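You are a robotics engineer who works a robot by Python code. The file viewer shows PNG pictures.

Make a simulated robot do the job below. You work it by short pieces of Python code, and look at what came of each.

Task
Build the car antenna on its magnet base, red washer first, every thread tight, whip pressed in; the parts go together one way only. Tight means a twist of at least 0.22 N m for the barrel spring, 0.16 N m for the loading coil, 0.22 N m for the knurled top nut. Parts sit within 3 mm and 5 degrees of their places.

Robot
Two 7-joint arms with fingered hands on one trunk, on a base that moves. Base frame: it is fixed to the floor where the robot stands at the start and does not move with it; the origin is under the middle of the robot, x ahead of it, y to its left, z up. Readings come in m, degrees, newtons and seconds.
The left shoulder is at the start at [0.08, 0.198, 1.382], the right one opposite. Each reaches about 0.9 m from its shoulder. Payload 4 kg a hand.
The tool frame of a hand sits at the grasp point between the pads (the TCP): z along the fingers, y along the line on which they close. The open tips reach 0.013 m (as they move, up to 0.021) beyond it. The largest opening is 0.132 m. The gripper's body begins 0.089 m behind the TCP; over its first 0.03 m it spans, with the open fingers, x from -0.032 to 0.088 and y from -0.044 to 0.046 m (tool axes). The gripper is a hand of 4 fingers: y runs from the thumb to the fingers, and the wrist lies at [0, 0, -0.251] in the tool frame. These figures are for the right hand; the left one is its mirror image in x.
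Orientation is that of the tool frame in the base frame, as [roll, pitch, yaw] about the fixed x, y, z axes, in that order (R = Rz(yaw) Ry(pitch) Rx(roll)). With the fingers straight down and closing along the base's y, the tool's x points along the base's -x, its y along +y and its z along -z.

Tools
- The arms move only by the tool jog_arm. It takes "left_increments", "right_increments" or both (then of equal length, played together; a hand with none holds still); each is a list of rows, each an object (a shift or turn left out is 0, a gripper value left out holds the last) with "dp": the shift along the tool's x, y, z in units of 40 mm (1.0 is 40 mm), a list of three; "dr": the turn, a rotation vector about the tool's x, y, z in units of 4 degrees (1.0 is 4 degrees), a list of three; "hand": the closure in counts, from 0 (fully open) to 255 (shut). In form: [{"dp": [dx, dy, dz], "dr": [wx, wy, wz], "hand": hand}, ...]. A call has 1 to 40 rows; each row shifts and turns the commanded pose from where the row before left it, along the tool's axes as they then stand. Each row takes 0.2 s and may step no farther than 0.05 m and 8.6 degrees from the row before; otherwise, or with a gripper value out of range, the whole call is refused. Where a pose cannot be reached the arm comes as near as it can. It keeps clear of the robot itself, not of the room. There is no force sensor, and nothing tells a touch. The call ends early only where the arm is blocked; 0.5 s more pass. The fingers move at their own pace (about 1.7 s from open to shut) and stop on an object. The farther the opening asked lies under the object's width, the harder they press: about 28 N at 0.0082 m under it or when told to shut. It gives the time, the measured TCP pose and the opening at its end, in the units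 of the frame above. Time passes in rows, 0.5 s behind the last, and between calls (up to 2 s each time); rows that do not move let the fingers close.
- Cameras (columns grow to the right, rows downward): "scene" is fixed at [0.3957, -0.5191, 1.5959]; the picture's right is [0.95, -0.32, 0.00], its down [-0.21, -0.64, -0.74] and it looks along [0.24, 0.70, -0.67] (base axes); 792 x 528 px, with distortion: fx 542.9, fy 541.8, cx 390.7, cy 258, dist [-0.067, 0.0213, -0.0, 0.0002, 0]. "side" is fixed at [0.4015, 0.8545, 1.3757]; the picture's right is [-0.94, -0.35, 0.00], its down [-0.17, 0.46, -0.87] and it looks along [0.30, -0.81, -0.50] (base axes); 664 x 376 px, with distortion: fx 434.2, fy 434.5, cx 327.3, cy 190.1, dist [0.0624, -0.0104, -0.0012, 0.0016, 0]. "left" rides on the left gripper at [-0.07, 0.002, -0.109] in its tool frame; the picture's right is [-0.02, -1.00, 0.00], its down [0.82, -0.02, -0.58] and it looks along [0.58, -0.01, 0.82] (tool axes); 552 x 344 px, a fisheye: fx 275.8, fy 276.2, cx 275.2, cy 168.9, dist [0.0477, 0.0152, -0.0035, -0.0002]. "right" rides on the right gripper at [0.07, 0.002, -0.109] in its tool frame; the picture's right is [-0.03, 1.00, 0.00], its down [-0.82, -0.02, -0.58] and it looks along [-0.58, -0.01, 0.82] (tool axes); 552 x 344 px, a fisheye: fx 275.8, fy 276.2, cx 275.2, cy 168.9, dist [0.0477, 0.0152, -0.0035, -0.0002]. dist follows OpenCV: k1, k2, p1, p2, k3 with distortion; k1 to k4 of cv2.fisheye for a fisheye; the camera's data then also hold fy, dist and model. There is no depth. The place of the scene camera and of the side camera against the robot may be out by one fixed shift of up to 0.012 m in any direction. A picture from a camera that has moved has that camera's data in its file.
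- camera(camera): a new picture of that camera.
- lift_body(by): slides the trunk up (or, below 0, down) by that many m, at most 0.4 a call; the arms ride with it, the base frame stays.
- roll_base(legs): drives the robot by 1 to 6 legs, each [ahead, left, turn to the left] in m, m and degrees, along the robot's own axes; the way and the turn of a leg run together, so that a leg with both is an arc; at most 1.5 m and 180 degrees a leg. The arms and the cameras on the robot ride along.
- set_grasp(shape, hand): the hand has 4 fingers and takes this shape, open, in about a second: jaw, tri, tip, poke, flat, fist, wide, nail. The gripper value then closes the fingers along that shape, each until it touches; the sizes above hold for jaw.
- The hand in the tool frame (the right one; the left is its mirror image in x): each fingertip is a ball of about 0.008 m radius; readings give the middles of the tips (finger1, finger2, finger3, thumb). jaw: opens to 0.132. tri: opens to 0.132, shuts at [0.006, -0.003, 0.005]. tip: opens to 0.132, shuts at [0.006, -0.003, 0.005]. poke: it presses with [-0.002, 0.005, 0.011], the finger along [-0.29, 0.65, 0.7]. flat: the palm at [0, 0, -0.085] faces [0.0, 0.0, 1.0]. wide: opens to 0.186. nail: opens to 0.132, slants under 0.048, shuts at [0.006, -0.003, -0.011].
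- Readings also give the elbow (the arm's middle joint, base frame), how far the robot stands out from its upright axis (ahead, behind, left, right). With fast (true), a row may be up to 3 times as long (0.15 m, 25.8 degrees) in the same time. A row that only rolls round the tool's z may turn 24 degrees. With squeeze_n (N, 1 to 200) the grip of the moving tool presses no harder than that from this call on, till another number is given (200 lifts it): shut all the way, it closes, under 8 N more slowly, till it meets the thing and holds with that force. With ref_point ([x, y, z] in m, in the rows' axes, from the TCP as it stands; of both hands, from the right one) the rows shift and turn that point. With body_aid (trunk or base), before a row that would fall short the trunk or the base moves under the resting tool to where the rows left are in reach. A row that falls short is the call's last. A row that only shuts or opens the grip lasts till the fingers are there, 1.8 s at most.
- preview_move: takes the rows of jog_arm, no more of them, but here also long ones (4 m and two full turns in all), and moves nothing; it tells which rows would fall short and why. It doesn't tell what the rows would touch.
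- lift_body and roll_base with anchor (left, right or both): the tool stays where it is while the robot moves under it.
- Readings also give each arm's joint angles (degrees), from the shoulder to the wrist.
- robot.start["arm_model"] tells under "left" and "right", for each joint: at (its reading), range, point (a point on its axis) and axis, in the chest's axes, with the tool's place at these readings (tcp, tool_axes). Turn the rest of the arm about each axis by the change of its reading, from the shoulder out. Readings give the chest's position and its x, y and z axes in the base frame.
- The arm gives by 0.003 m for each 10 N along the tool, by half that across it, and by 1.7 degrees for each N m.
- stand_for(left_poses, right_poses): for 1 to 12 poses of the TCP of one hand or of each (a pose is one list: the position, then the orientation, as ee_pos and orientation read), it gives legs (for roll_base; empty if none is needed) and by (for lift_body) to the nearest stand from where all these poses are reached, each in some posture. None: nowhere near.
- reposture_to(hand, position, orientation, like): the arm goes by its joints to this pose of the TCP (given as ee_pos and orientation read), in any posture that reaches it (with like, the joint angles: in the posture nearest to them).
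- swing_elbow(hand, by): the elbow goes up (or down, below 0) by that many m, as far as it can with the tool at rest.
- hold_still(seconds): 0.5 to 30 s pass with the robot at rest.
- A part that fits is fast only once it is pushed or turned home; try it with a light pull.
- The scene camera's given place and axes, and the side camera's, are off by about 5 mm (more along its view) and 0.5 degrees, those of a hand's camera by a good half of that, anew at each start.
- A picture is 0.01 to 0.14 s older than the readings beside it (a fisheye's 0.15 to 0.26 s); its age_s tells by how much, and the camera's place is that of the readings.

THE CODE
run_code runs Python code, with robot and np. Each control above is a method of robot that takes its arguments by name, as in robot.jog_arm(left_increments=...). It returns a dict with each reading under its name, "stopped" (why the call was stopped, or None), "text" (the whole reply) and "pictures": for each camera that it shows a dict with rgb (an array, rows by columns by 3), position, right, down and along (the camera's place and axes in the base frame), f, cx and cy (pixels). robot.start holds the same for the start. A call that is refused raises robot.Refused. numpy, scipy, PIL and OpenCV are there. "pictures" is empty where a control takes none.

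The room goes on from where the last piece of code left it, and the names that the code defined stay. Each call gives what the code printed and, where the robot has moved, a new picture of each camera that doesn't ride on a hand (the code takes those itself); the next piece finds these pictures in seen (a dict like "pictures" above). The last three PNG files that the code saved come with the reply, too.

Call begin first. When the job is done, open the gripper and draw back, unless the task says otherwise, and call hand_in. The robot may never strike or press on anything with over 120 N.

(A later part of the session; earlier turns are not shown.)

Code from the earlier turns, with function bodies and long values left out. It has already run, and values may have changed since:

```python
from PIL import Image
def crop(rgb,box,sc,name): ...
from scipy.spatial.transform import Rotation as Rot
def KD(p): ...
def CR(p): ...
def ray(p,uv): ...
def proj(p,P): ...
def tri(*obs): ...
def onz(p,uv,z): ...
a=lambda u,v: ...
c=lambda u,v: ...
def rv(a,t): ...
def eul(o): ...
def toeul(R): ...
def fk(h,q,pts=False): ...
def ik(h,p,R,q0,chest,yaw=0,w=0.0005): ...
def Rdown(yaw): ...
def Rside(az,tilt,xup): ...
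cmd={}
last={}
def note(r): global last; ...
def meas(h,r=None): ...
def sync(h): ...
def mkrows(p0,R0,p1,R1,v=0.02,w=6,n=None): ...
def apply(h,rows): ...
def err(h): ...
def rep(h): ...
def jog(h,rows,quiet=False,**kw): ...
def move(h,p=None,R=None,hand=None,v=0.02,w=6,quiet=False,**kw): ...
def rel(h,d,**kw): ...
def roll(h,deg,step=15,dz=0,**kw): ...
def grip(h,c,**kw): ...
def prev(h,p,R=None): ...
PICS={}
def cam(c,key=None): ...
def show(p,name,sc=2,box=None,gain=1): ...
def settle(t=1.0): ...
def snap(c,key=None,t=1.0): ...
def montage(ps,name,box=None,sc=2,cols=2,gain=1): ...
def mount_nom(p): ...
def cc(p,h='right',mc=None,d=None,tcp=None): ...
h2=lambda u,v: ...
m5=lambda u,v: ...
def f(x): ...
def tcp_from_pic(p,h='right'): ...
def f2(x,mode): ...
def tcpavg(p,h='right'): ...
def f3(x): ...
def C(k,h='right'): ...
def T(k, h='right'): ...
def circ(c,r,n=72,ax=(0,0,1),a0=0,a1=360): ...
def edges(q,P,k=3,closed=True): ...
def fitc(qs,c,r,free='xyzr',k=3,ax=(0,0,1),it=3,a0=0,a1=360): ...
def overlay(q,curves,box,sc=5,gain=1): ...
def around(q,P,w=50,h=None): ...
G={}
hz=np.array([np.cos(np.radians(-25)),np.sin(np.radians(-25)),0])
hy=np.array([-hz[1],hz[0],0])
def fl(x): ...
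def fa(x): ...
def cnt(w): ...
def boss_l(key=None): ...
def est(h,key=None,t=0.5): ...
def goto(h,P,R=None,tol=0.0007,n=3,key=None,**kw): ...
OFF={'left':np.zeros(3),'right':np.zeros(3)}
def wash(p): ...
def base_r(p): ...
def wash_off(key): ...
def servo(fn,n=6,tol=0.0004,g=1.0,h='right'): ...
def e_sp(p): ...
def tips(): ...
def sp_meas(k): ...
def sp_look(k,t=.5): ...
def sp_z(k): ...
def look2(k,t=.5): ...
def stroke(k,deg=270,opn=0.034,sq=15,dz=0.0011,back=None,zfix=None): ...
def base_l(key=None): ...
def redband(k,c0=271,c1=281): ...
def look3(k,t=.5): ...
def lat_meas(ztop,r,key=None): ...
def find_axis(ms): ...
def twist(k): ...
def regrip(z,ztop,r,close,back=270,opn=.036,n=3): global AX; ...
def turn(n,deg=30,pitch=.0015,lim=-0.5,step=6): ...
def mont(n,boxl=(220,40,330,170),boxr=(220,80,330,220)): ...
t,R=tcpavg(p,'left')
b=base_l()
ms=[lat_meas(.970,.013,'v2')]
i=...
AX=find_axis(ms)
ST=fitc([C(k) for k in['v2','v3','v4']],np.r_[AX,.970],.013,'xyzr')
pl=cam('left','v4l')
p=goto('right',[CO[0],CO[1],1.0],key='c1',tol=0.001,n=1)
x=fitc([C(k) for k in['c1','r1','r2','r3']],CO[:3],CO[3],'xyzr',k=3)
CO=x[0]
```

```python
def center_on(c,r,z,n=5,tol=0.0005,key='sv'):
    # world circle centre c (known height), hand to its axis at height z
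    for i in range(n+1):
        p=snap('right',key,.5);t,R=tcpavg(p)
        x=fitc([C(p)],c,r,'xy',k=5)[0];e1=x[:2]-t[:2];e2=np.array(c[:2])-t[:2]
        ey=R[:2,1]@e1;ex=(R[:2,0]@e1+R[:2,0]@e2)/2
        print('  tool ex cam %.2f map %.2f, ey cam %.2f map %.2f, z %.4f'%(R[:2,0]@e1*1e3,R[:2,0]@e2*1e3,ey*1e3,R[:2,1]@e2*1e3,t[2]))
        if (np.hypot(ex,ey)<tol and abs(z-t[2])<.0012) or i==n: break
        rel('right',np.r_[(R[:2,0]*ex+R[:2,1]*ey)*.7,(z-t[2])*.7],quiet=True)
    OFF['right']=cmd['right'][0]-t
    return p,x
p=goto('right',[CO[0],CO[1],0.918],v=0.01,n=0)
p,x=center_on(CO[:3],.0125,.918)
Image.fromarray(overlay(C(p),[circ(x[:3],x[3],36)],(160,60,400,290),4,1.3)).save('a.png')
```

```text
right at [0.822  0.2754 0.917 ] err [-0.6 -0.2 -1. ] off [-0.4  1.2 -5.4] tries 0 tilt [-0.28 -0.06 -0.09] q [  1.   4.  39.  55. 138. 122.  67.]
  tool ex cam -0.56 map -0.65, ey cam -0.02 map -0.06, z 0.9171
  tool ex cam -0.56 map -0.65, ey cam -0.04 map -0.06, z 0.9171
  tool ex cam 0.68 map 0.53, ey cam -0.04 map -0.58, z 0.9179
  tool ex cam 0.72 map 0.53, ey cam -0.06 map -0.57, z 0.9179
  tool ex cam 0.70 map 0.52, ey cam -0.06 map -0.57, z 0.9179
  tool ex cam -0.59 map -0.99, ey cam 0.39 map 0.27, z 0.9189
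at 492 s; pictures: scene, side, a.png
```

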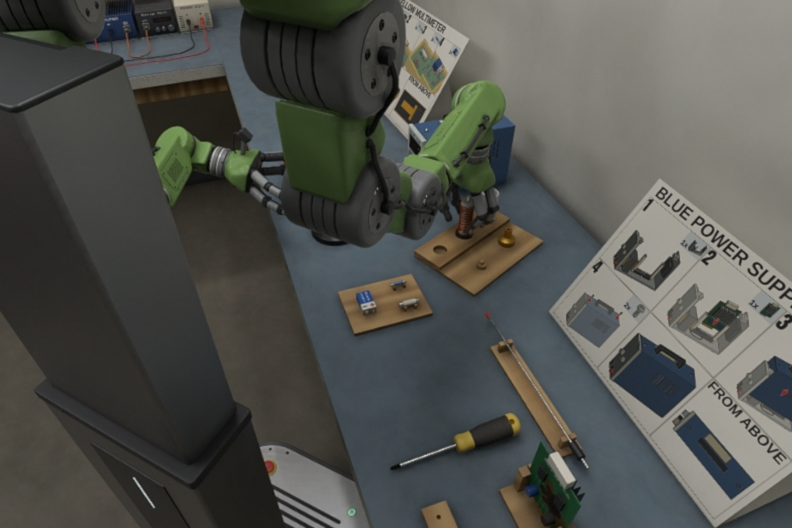

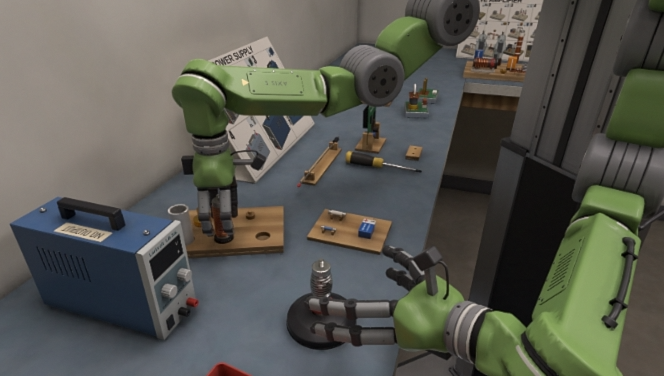

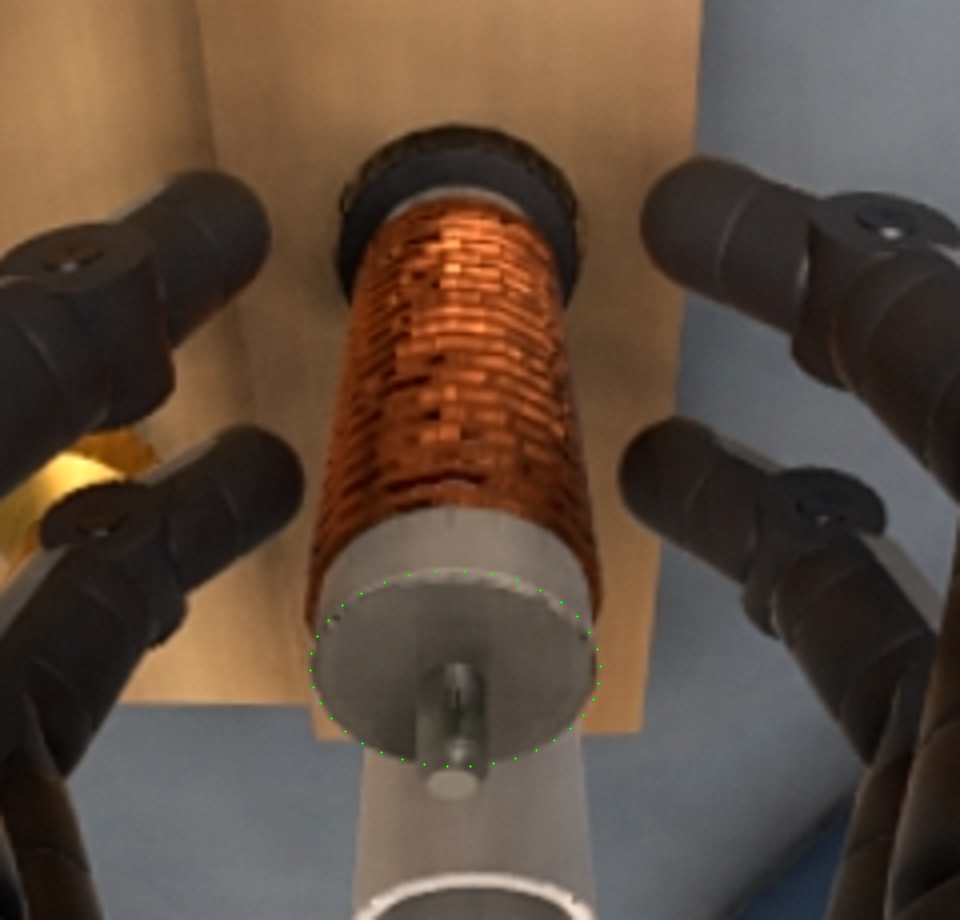

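```python
grip('right',222,quiet=True)
grip('right',246,quiet=True);p=snap('right','c3',1.5);print(tips())
zc=tcpavg(p)[0][2];print(zc)
print(fitc([T(p)],[0,0,zc-CO[2]],.0125,'xyz',k=5))
rel('right',[0,0,0.02],v=0.004,quiet=True);p2=snap('right','c4',1.5);print(tips())
print(fitc([T(p2)],[0,0,zc-CO[2]],.0125,'xyz',k=5))
p3=snap('right','c5',5);print(tips())
print(fitc([T(p3)],[0,0,zc-CO[2]],.0125,'xyz',k=5))
montage([p,p2],'a.png',box=(190,70,360,280),sc=4,gain=1.3)
```

```text
('w', 0.0045, 'y', [0.008, 0.0082, -0.0078, -0.0096], 'z', [0.0035, 0.0051, 0.0054, 0.0038])
0.9193105835749624
(array([-0.0007, -0.0004, -0.0433,  0.0125]), 0.27, 68)
('w', 0.0034, 'y', [0.0093, 0.0092, -0.0092, -0.0099], 'z', [0.005, 0.0046, 0.0057, 0.0055])
(array([ 0.0008, -0.0002, -0.0433,  0.0125]), 0.25, 66)
('w', 0.0034, 'y', [0.0093, 0.0092, -0.0092, -0.0099], 'z', [0.005, 0.0046, 0.0057, 0.0055])
(array([ 0.0008, -0.0002, -0.0433,  0.0125]), 0.24, 65)
at 504 s; pictures: scene, side, a.png
```

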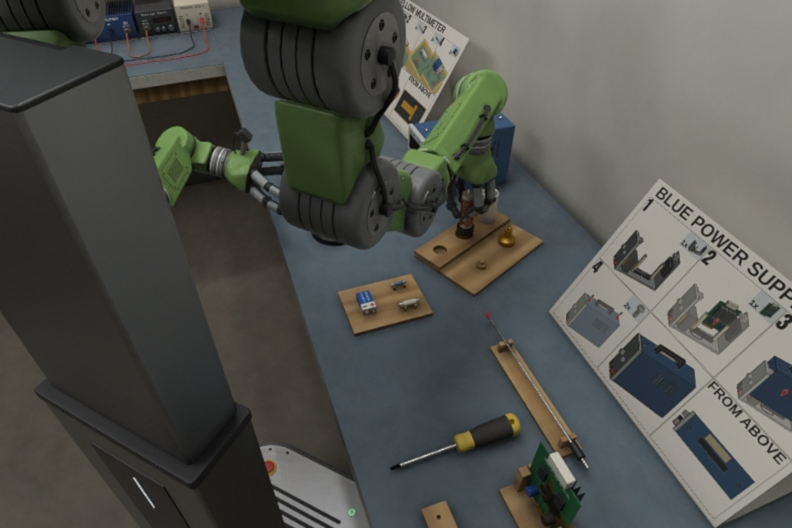

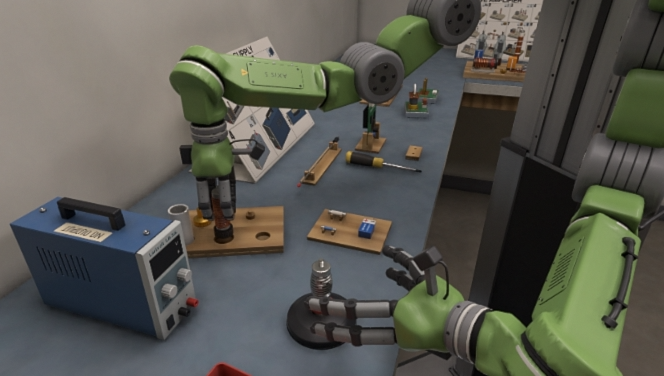

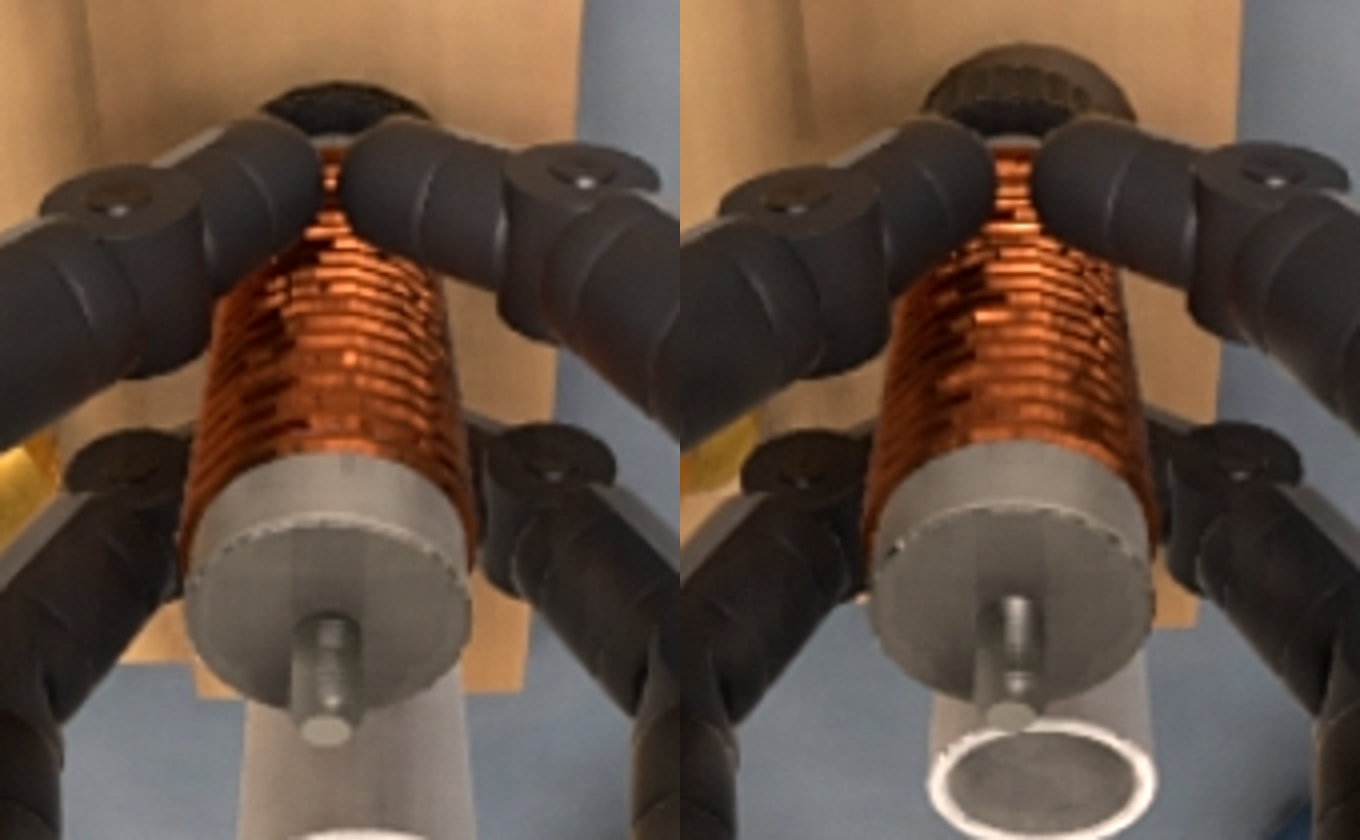

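```python
grip('right',254,quiet=True);p=snap('right','c6',1.5);print(tips());print(fitc([T(p)],[0,0,-.0433],.0125,'xyz',k=5))
move('right',[0.82,0.275,0.99]+OFF['right'],v=0.008,quiet=True)
move('right',[0.72,0.31,1.055]+OFF['right'],v=0.012,quiet=True)
p=snap('right',None,.5);print(tips());print(fitc([T(p)],[0,0,-.0433],.0125,'xyz',k=5))
p=goto('right',np.r_[AX,1.055],v=0.012,key='c7',n=1,tol=.001);cam('left','c7l')
for k,d in(('c8',-90),('c9',-45),('c10',-90)):
    roll('right',d,step=10,quiet=True);p=snap('right',k);cam('left',k+'l');rep('right');print(fitc([T(p)],[0,0,-.0433],.0125,'xyz',k=5))
montage([PICS[k+'l'] for k in['c7','c8','c9','c10']],'a.png',box=(215,0,335,110),sc=5,gain=1.3,cols=2)
show(PICS['c10'],'b.png',4,(130,10,430,280),1.3)
```

```text
('w', 0.0016, 'y', [0.0046, 0.0039, -0.0066, -0.0041], 'z', [0.0029, 0.0026, 0.0041, 0.0029])
(array([-0.0021, -0.0015, -0.0431,  0.0125]), 0.4, 63)
('w', 0.0016, 'y', [0.0046, 0.0039, -0.0066, -0.0041], 'z', [0.0029, 0.0026, 0.0041, 0.0029])
(array([ 0.    , -0.0011, -0.0448,  0.0125]), 0.26, 61)
right at [0.5752 0.3939 1.0538] err [ 1.4 -0.3 -1.2] off [-1.2  3.4 -5.3] tries 1 tilt [-0.31 -0.07 -0.11] q [-34.  -4.  64.  54. 116. 152.  81.]
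right pos [0.5742 0.3952 1.0532] ori [-179.8, -0.4, -65.2] err mm [ 0.1 -2.1  4.6] deg [0.2 0.4 0.2] w 0.0015 q [-34.  -8.  79.  37. 127. 138.   2.] t 519.6
(array([-0.0004, -0.0013, -0.0443,  0.0125]), 0.23, 60)
right pos [0.5746 0.394  1.0499] ori [179.8, -0.2, -20.1] err mm [ 0.5 -3.3  1.3] deg [-0.2  0.2  0.1] w 0.0015 q [-34. -10.  85.  30. 130. 134. -40.] t 522.0
(array([ 0.    , -0.0013, -0.0448,  0.0125]), 0.2, 57)
right pos [0.5742 0.3959 1.0531] ori [179.8, 0.1, 70.0] err mm [ 0.1 -1.4  4.5] deg [-0.2 -0.1 -0. ] w 0.0015 q [ -34.  -10.   88.   28.  130.  134. -130.] t 525.9
(array([ 0.0007, -0.0014, -0.0452,  0.0125]), 0.25, 57)
at 526 s; pictures: scene, side, a.png, b.png
```

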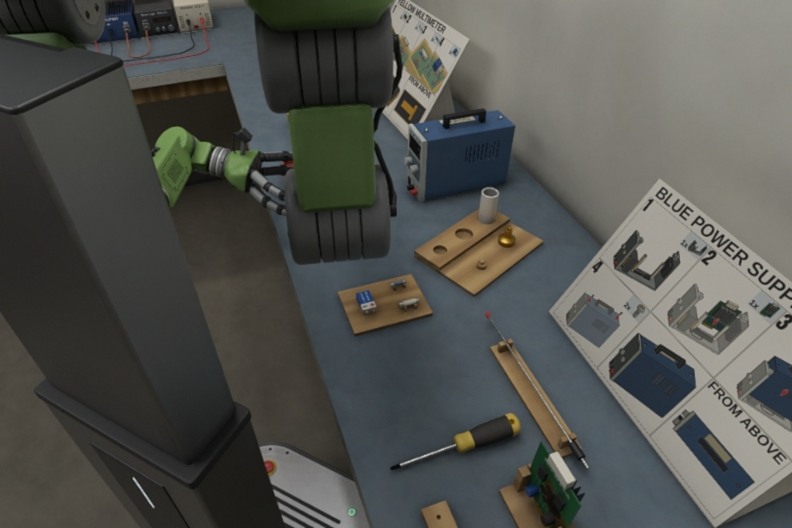

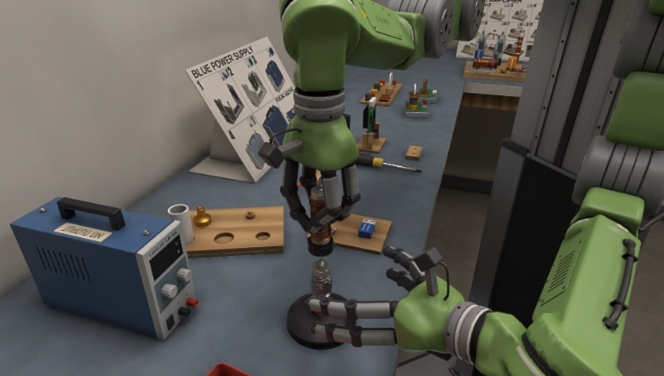

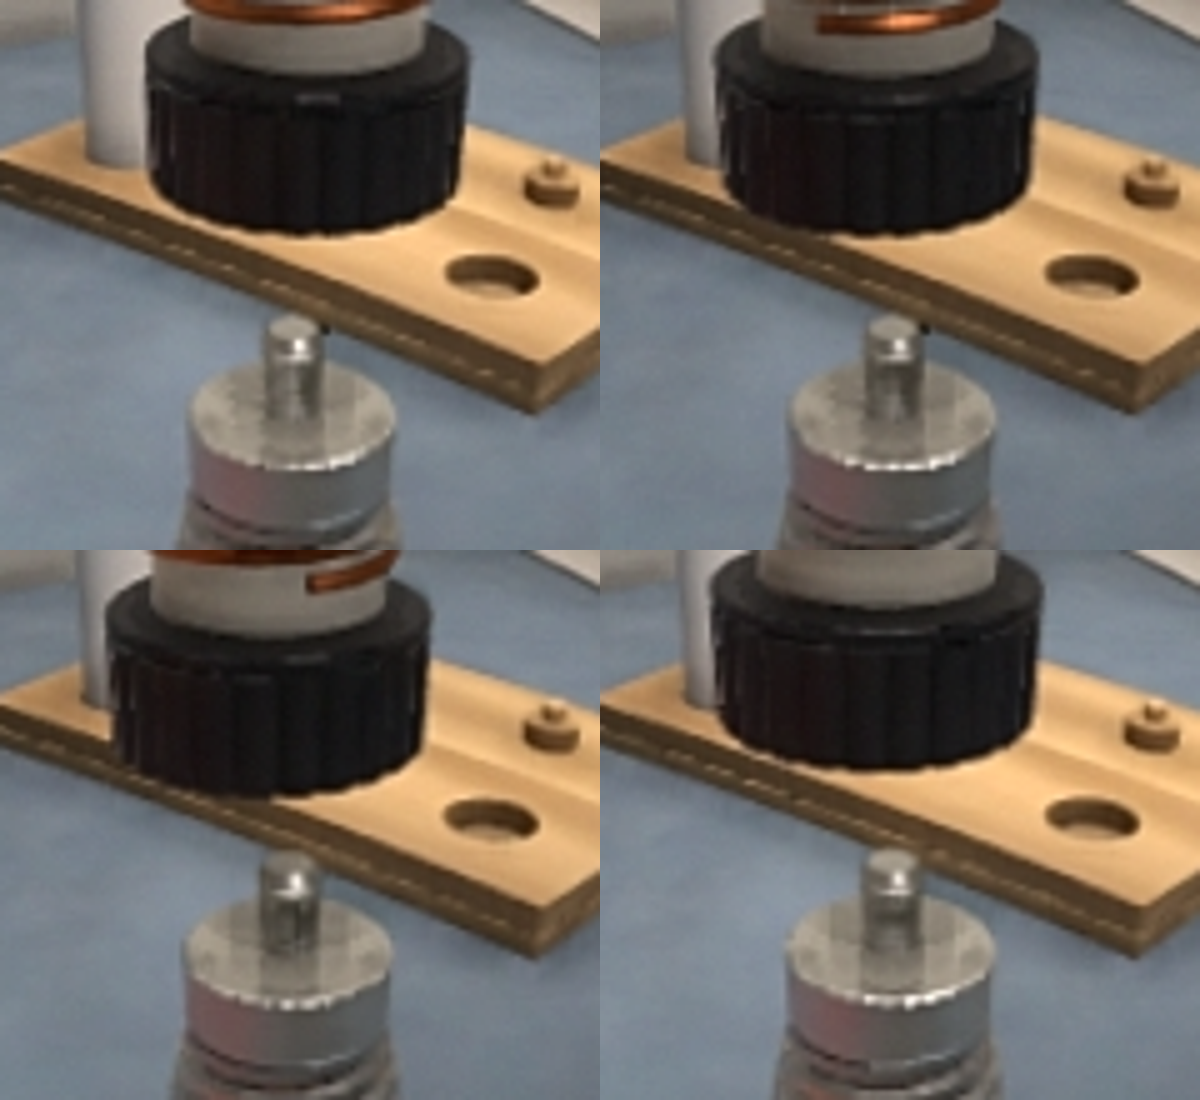

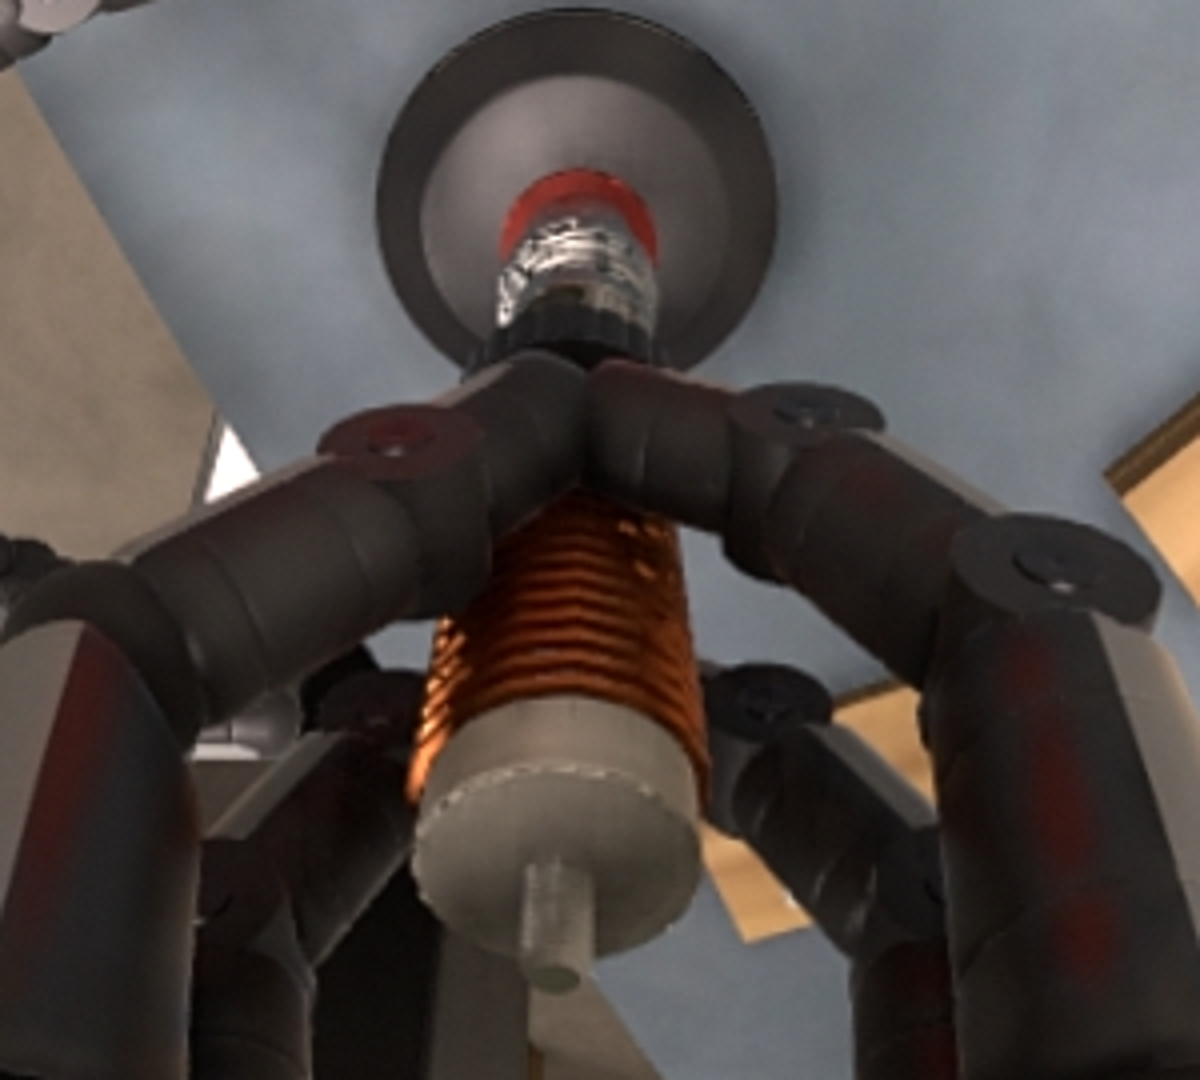

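```python
def side_meas(k,zb,rb,ctop,rtop,free='xyr'):
    p=PICS[k];q=C(k+'l','left');t,R=tcpavg(p)
    st=fitc([q],ctop,rtop,'xy',k=4)[0]
    best=None
    for dl in(-.003,0,.003):
        f=fitc([q],np.r_[st[:2]+dl*hy[:2],t[2]-zb],rb,free,k=5,a0=55,a1=255,it=4)
        sc=f[2]/(f[1]+.3)
        if best is None or sc>best[0]: best=(sc,f)
    f=best[1];d=(f[0]-st)[:2];hand=(t+R@[0,0,zb])[:2]-AX
    print(k,'hand-AX',(hand*1e3).round(2),'lat %.2f depth %.2f'%(hand@hy[:2]*1e3,hand@hz[:2]*1e3),'| left lat %.2f depth %.2f'%(d@hy[:2]*1e3,d@hz[:2]*1e3),f,st[:2])
    return hand,d,R,overlay(q,[circ(st[:3],rtop,30),circ(f[0][:3],f[0][3],36)],tuple(np.array(around(q,st[:3],60,60))+[0,-20,0,-20]),5,1.3)
A=[];B=[];ims=[]
for k in['c7','c8','c9','c10']:
    hand,d,R,im=side_meas(k,.053,.0185,np.r_[AX,.9693],.013);A+=[[hy@R[:,0],hy@R[:,1],1]];B.append((d-hand)@hy[:2]);ims.append(im)
sol=np.linalg.lstsq(np.array(A),np.array(B)*1000,rcond=None);print(sol[:2]);ECC=sol[0][:2]/1000
Image.fromarray(np.hstack(ims[2:])).save('a.png')
print(fitc([T('c10')],[0,0,.039],.0188,'xy',k=6,a0=-50,a1=50))
```

```text
c7 hand-AX [ 1.5  -0.59] lat 0.10 depth 1.61 | left lat -0.56 depth 5.23 (array([0.5787, 0.3904, 1.0008, 0.0184]), 0.05, 70) [0.5742 0.3931]
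c8 hand-AX [0.89 1.03] lat 1.31 depth 0.37 | left lat 2.82 depth 5.28 (array([0.5804, 0.3932, 1.0005, 0.0181]), 0.24, 71) [0.5744 0.3929]
c9 hand-AX [0.7  0.53] lat 0.78 depth 0.41 | left lat -0.70 depth -1.01 (array([0.574 , 0.3921, 0.9967, 0.0208]), 0.45, 45) [0.5753 0.3923]
c10 hand-AX [1.43 1.79] lat 2.22 depth 0.54 | left lat 2.66 depth 4.89 (array([0.5804, 0.3929, 1.0001, 0.0184]), 0.05, 71) [0.5748 0.3926]
(array([-0.0912, -0.068 , -0.074 ]), array([5.0775]))
(array([-0.0024, -0.    ,  0.039 ,  0.0188]), 0.36, 60)
at 526 s; pictures: a.png
```

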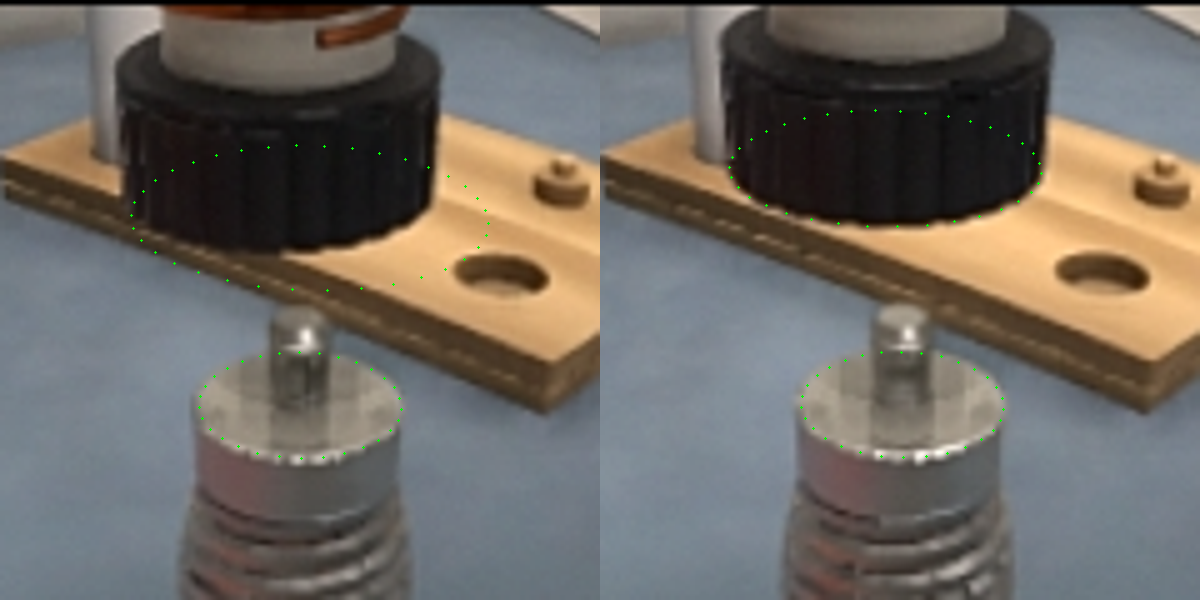

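```python
A=[];B=[];ims=[]
for k in['c7','c8','c9','c10']:
    hand,d,R,im=side_meas(k,.0507,.0179,np.r_[AX,.9693],.013,'xy');A+=[[hy@R[:,0],hy@R[:,1],1]];B.append((d-hand)@hy[:2]);ims.append(im)
sol=np.linalg.lstsq(np.array(A),np.array(B)*1000,rcond=None);print(sol[:2]);ECC=sol[0][:2]/1000
print(np.linalg.lstsq(np.array(A)[:,:2],np.array(B)*1000,rcond=None)[:2])
Image.fromarray(np.hstack(ims[2:])).save('a.png')
```

```text
c7 hand-AX [ 1.5  -0.58] lat 0.11 depth 1.60 | left lat -0.59 depth -0.04 (array([0.5739, 0.3926, 1.0031, 0.0179]), 0.18, 71) [0.5742 0.3931]
c8 hand-AX [0.87 1.04] lat 1.31 depth 0.35 | left lat 2.63 depth 0.36 (array([0.5758, 0.3952, 1.0028, 0.0179]), 0.3, 71) [0.5744 0.3929]
c9 hand-AX [0.7  0.55] lat 0.79 depth 0.40 | left lat 3.40 depth 0.06 (array([0.5767, 0.3954, 0.999 , 0.0179]), 0.22, 66) [0.5753 0.3923]
c10 hand-AX [1.42 1.79] lat 2.22 depth 0.53 | left lat 2.58 depth -0.59 (array([0.5753, 0.3952, 1.0024, 0.0179]), 0.21, 71) [0.5748 0.3926]
(array([ 0.2068, -1.7765,  0.457 ]), array([0.3063]))
(array([ 0.1321, -2.0116]), array([1.0198]))
at 526 s; pictures: a.png
```

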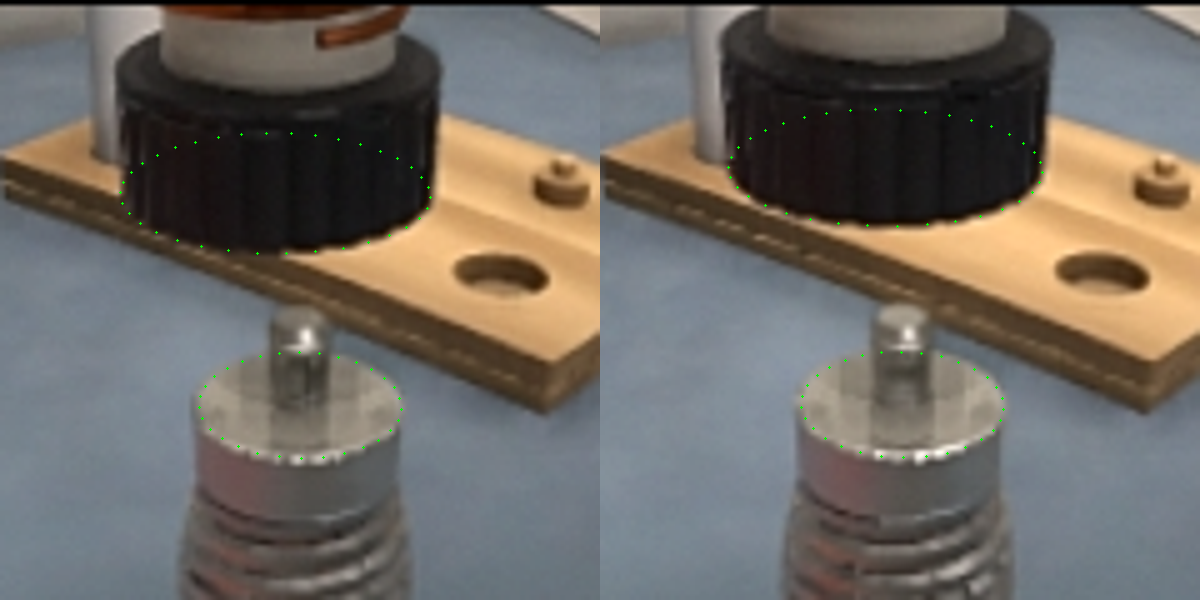

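```python
ECC=np.array([0.0002,-0.0019])
def align(k,zb,rb,ctop,rtop):
    p=snap('right',k,.5);cam('left',k+'l');t,R=tcpavg(p);q=C(k+'l','left')
    f=fitc([q],np.r_[ctop[:2],t[2]-zb],rb,'xy',k=6,a0=55,a1=255,it=4)
    lat=(f[0][:2]-ctop[:2])@hy[:2];dl=(f[0][:2]-ctop[:2])@hz[:2]
    b=fitc([C(p)],np.r_[AX,.8711],.0537,'xy',k=4)[0]
    pos=(t+R@np.r_[ECC,zb])[:2]
    d1=(pos-b[:2])@R[:2,1]*np.sign(R[:2,1]@hz[:2]);d2=(pos-AX)@hz[:2]
    print(k,'z %.4f c-t %.1f | lat left %.2f map %.2f | depth base %.2f map %.2f left %.2f'%(t[2]-zb,(cmd['right'][0]-t)[2]*1e3,lat*1e3,(pos-AX)@hy[:2]*1e3,d1*1e3,d2*1e3,dl*1e3),f[1:])
    return lat,(d1*2+d2)/3,overlay(q,[circ(f[0][:3],rb,36),circ(ctop,rtop,30)],tuple(np.array(around(q,ctop,50,50))+[0,-15,0,-15]),4,1.3)
rel('right',-0.0026*hy+0.0013*hz+np.array([0,0,-0.008]),v=0.003,quiet=True)
snap('right','c11',.5);cam('left','c11l');CT=fitc([C('c11l','left')],np.r_[AX,.9693],.013,'xy',k=4)[0][:3];print(CT)
lat,dep,im=align('c11',.0507,.0179,CT,.013)
rel('right',-lat*hy*.8-dep*hz*.8+np.array([0,0,-0.008]),v=0.003,quiet=True)
lat,dep,im2=align('c12',.0507,.0179,CT,.013)
Image.fromarray(np.hstack([im,im2])).save('a.png')
```

```text
[0.5746 0.3927 0.9693]
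c11 z 0.9949 c-t -5.0 | lat left -0.21 map -2.06 | depth base -0.88 map 0.01 left -0.74 (0.22, 61)
c12 z 0.9860 c-t -4.2 | lat left -0.36 map -1.22 | depth base -1.23 map -0.29 left 0.54 (0.2, 72)
at 529 s; pictures: scene, side, a.png
```

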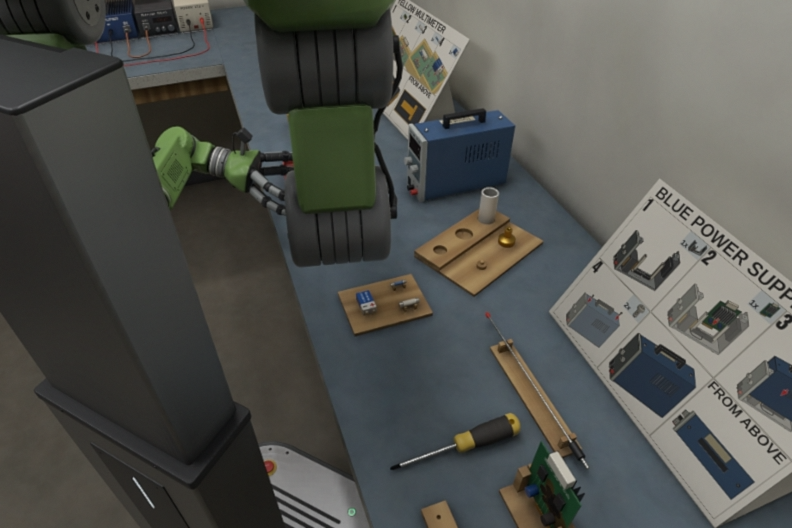

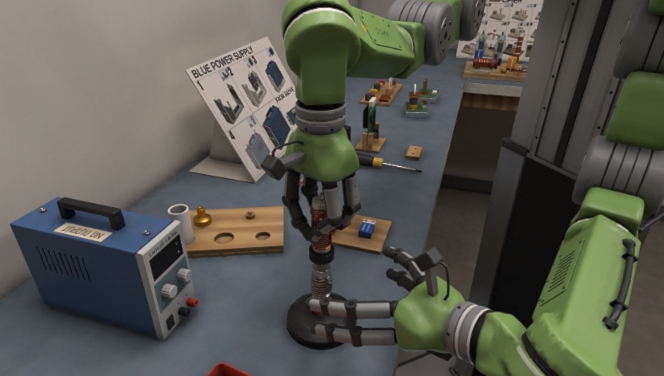

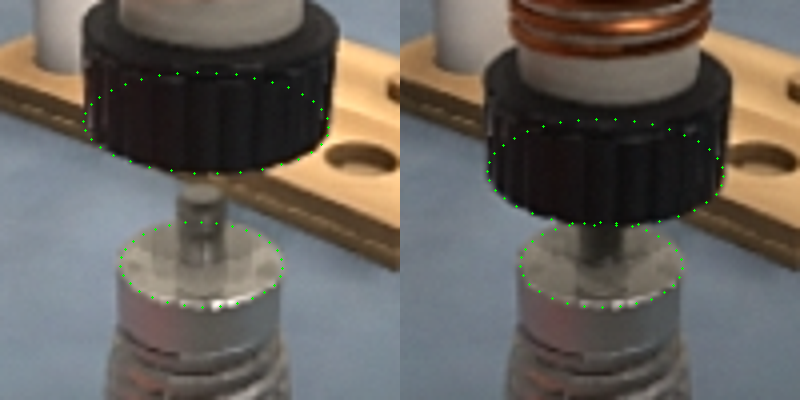

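```python
rel('right',0.0003*hy+0.0006*hz+np.array([0,0,-0.002]),quiet=True);ims=[]
for i in range(6):
    lat,dep,im=align('d%d'%i,.0507,.0179,CT,.013);ims.append(im)
    top=fitc([T('d%d'%i)],[0.0005,-.0013,-.0448],.0125,'xyz',k=4)[0];ct=(cmd['right'][0]-tcpavg(PICS['d%d'%i])[0])[2]
    print('    top',top[:3],tips())
    if ct<-0.0062 or top[2]<-.0465 or i==5: break
    rel('right',[0,0,-0.002],v=.001,quiet=True)
montage(ims,'a.png',sc=1,cols=3)
```

```text
d0 z 0.9840 c-t -4.2 | lat left -0.11 map -1.60 | depth base -0.11 map 1.06 left 0.88 (0.13, 70)
    top [ 0.0006 -0.0014 -0.045 ] ('w', 0.0015, 'y', [0.0046, 0.0039, -0.0066, -0.0041], 'z', [0.0029, 0.0026, 0.0041, 0.0029])
d1 z 0.9830 c-t -5.1 | lat left -0.47 map -0.94 | depth base 0.50 map 1.82 left 1.43 (0.24, 68)
    top [ 0.0006 -0.0014 -0.045 ] ('w', 0.0015, 'y', [0.0046, 0.0039, -0.0066, -0.0041], 'z', [0.0029, 0.0026, 0.0041, 0.0029])
d2 z 0.9801 c-t -4.3 | lat left -0.10 map -1.31 | depth base 0.08 map 1.04 left 1.70 (0.25, 66)
    top [ 0.     -0.001  -0.0448] ('w', 0.0015, 'y', [0.0046, 0.0039, -0.0066, -0.0041], 'z', [0.0029, 0.0026, 0.0041, 0.0029])
d3 z 0.9797 c-t -5.8 | lat left -0.07 map -1.32 | depth base 0.39 map 1.63 left -0.49 (0.25, 68)
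    top [ 0.0002 -0.0006 -0.0449] ('w', 0.0015, 'y', [0.0046, 0.0039, -0.0066, -0.0041], 'z', [0.0029, 0.0026, 0.0041, 0.0029])
d4 z 0.9772 c-t -5.4 | lat left 0.36 map -0.83 | depth base 0.08 map 0.96 left 0.60 (0.24, 70)
    top [ 0.0006 -0.001  -0.0451] ('w', 0.0015, 'y', [0.0046, 0.0039, -0.0066, -0.0041], 'z', [0.0029, 0.0026, 0.0041, 0.0029])
d5 z 0.9756 c-t -5.8 | lat left 0.76 map -1.12 | depth base -0.11 map 0.54 left 1.71 (0.24, 47)
    top [ 0.0007 -0.0013 -0.0452] ('w', 0.0015, 'y', [0.0046, 0.0039, -0.0066, -0.0041], 'z', [0.0029, 0.0026, 0.0041, 0.0029])
at 536 s; pictures: scene, side, a.png
```

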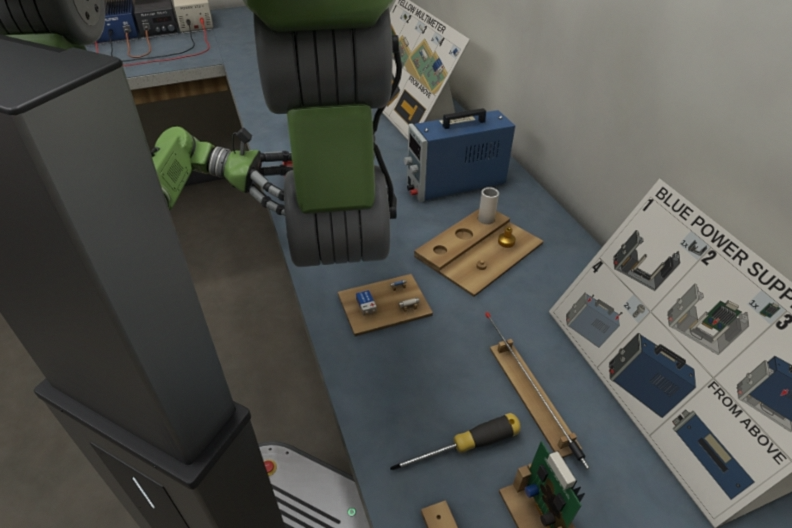

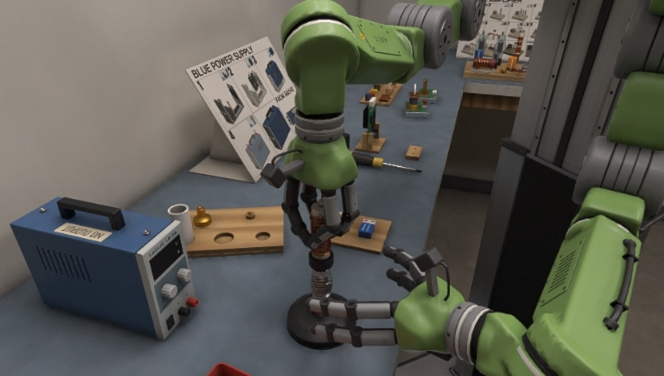

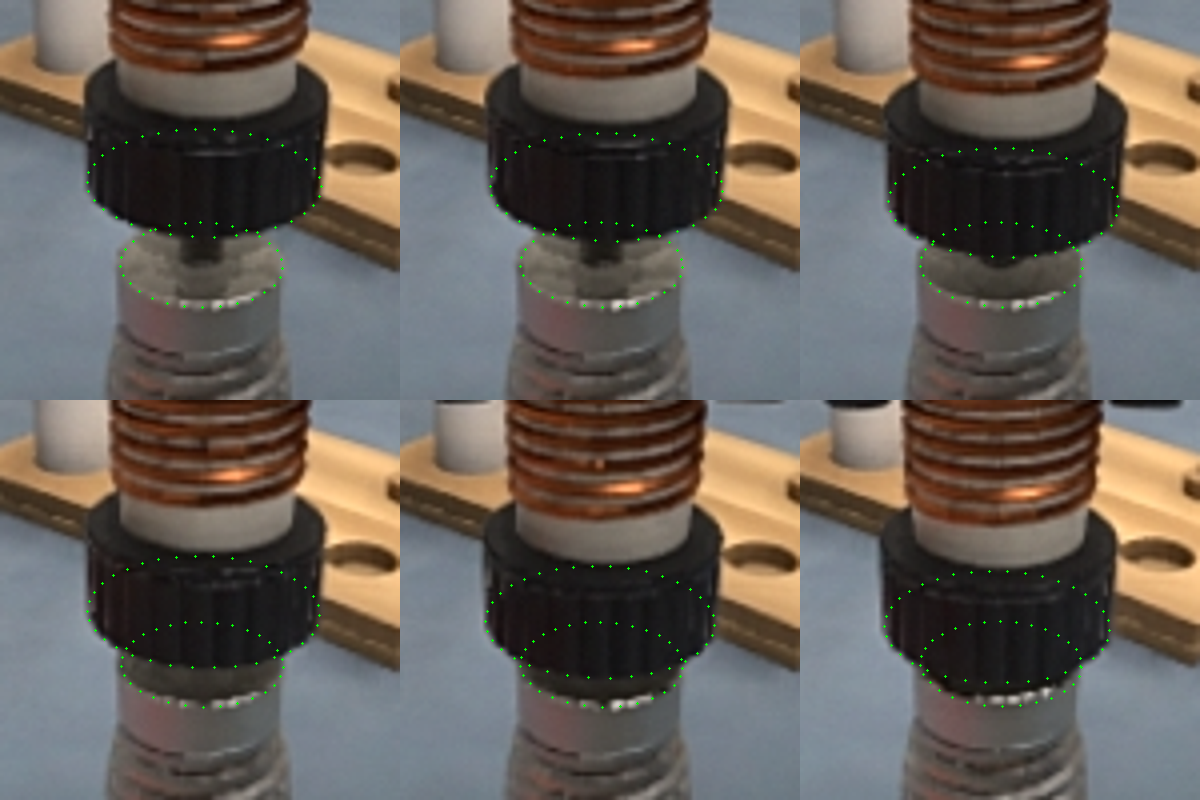

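```python
ims=[]
for i in range(6,9):
    rel('right',[0,0,-0.0015],v=.001,quiet=True)
    lat,dep,im=align('d%d'%i,.0507,.0179,CT,.013);ims.append(im)
    top=fitc([T('d%d'%i)],[0.0005,-.0013,-.0448],.0125,'xyz',k=4)[0];ct=(cmd['right'][0]-tcpavg(PICS['d%d'%i])[0])[2]
    print('    top',top[:3],tips())
    if ct<-0.0075 or top[2]<-.0465: break
montage(ims,'a.png',sc=1,cols=3)
```

```text
d6 z 0.9755 c-t -7.1 | lat left 0.67 map -1.14 | depth base -0.04 map 0.56 left 0.52 (0.23, 46)
    top [ 0.0004 -0.0013 -0.0451] ('w', 0.0015, 'y', [0.0046, 0.0039, -0.0066, -0.0041], 'z', [0.0029, 0.0026, 0.0041, 0.0029])
d7 z 0.9746 c-t -7.8 | lat left 1.44 map -0.84 | depth base -0.11 map 0.59 left -1.62 (0.29, 49)
    top [ 0.0007 -0.0013 -0.0455] ('w', 0.0015, 'y', [0.0046, 0.0039, -0.0066, -0.0041], 'z', [0.0029, 0.0026, 0.0041, 0.0029])
at 539 s; pictures: scene, side, a.png
```

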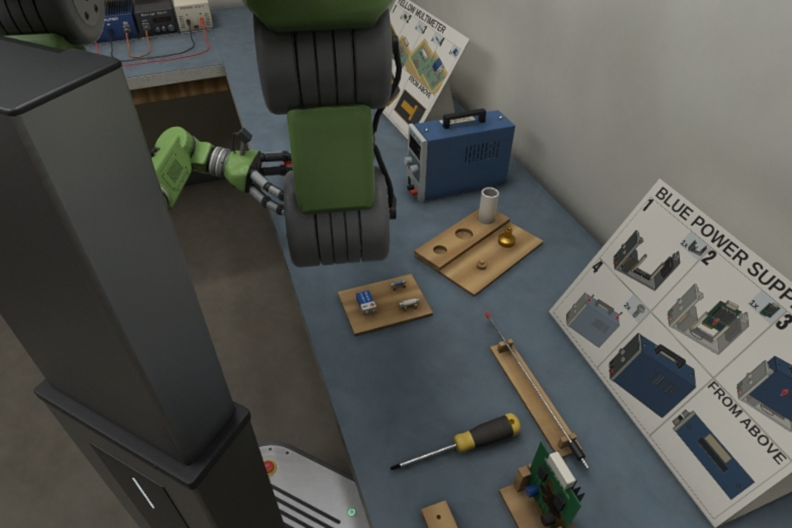

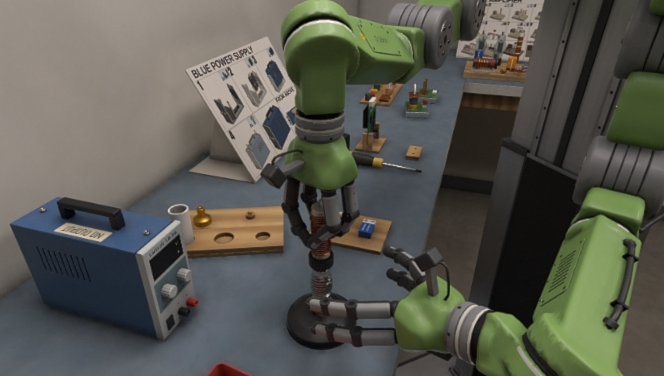

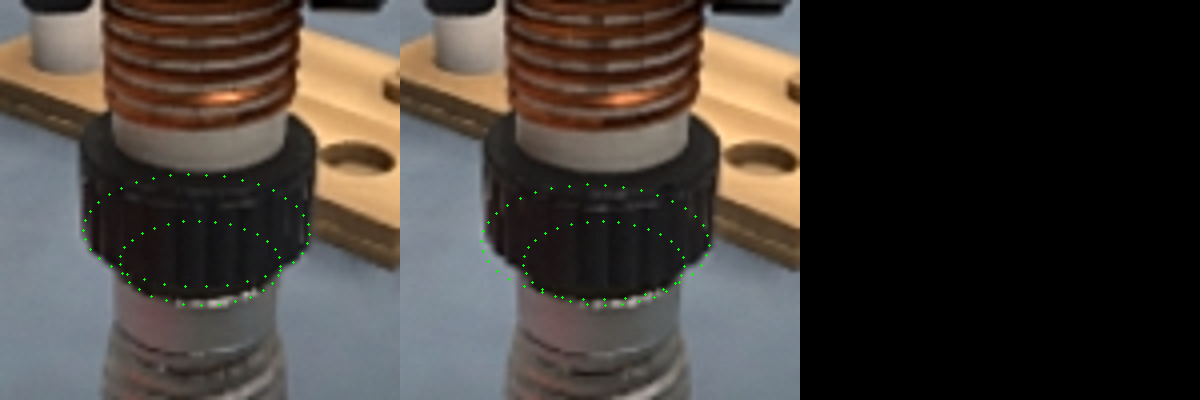

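```python
def rollab(deg,e,dz=0,step=7.5):
    n=int(np.ceil(abs(deg)/step));e=np.r_[e,0];d=e-rv([0,0,1],deg/n)@e+[0,0,dz/n]
    return jog('right',[{'dp':(d/.04).tolist(),'dr':[0,0,deg/n/4]} for i in range(n)],True)
def look4(k,ztool=None,r=.0125,t=.5):
    r0=err('right')[1][2]
    p=snap('right',k,t);pl=cam('left',k+'l');tt,R=tcpavg(p)
    rp=np.degrees(Rot.from_matrix(cmd['right'][1].T@tcp_from_pic(p)[1]).as_rotvec())[2]
    a=np.array(last['right_fingertips'])[:,1]*1000;s_=''
    if ztool is not None:
        top=fitc([T(p)],[0,0,ztool],r,'xyz',k=6)[0];s_='top %s ztop %.4f'%((top[:3]*1e3).round(1),tt[2]-top[2])
    print(k,'tcp',tt,'c-t',((cmd['right'][0]-tt)*1000).round(1),'J7',last['right_joint angles'][6],'twist %.2f %.2f %.2f'%(r0,err('right')[1][2],rp),'y',a.round(1),'w',last['right_width'],s_,'L %.2f'%err('left')[1][0])
look4('x0',-.045)
for i in range(1,4):
    rollab(90,[.0002,-.0015],dz=.0001);look4('x%d'%i,-.045)
montage([PICS['x%dl'%i] for i in range(4)],'a.png',box=(225,10,325,130),sc=3.5,gain=1.5,cols=4)
```

```text
x0 tcp [0.5755 0.3923 1.0253] c-t [-0.2  2.1 -7.8] J7 -128.2 twist 0.10 0.10 0.12 y [ 4.6  3.9 -6.6 -4.1] w 0.0015 top [  0.6  -1.3 -45.5] ztop 1.0708 L 0.09
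x1 tcp [0.5733 0.3919 1.0249] c-t [-0.1  1.9 -7.5] J7 -45.9 twist -0.20 -0.20 -0.18 y [ 4.6  3.9 -6.6 -4.1] w 0.0015 top [ -2.8  -2.  -42.8] ztop 1.0677 L 0.09
x2 tcp [0.5731 0.3936 1.025 ] c-t [-0.5  2.2 -7.6] J7 35.5 twist 0.00 0.00 -0.21 y [ 4.6  3.9 -5.4 -4.1] w 0.0015 top [ -2.2  -1.6 -43.6] ztop 1.0686 L -0.01
x3 tcp [0.5751 0.3944 1.0242] c-t [-0.4  2.  -7. ] J7 124.9 twist -0.20 -0.20 -0.17 y [ 4.6  3.9 -5.4 -4.1] w 0.0018 top [  1.2  -1.1 -46.2] ztop 1.0704 L 0.08
at 549 s; pictures: scene, side, a.png
```

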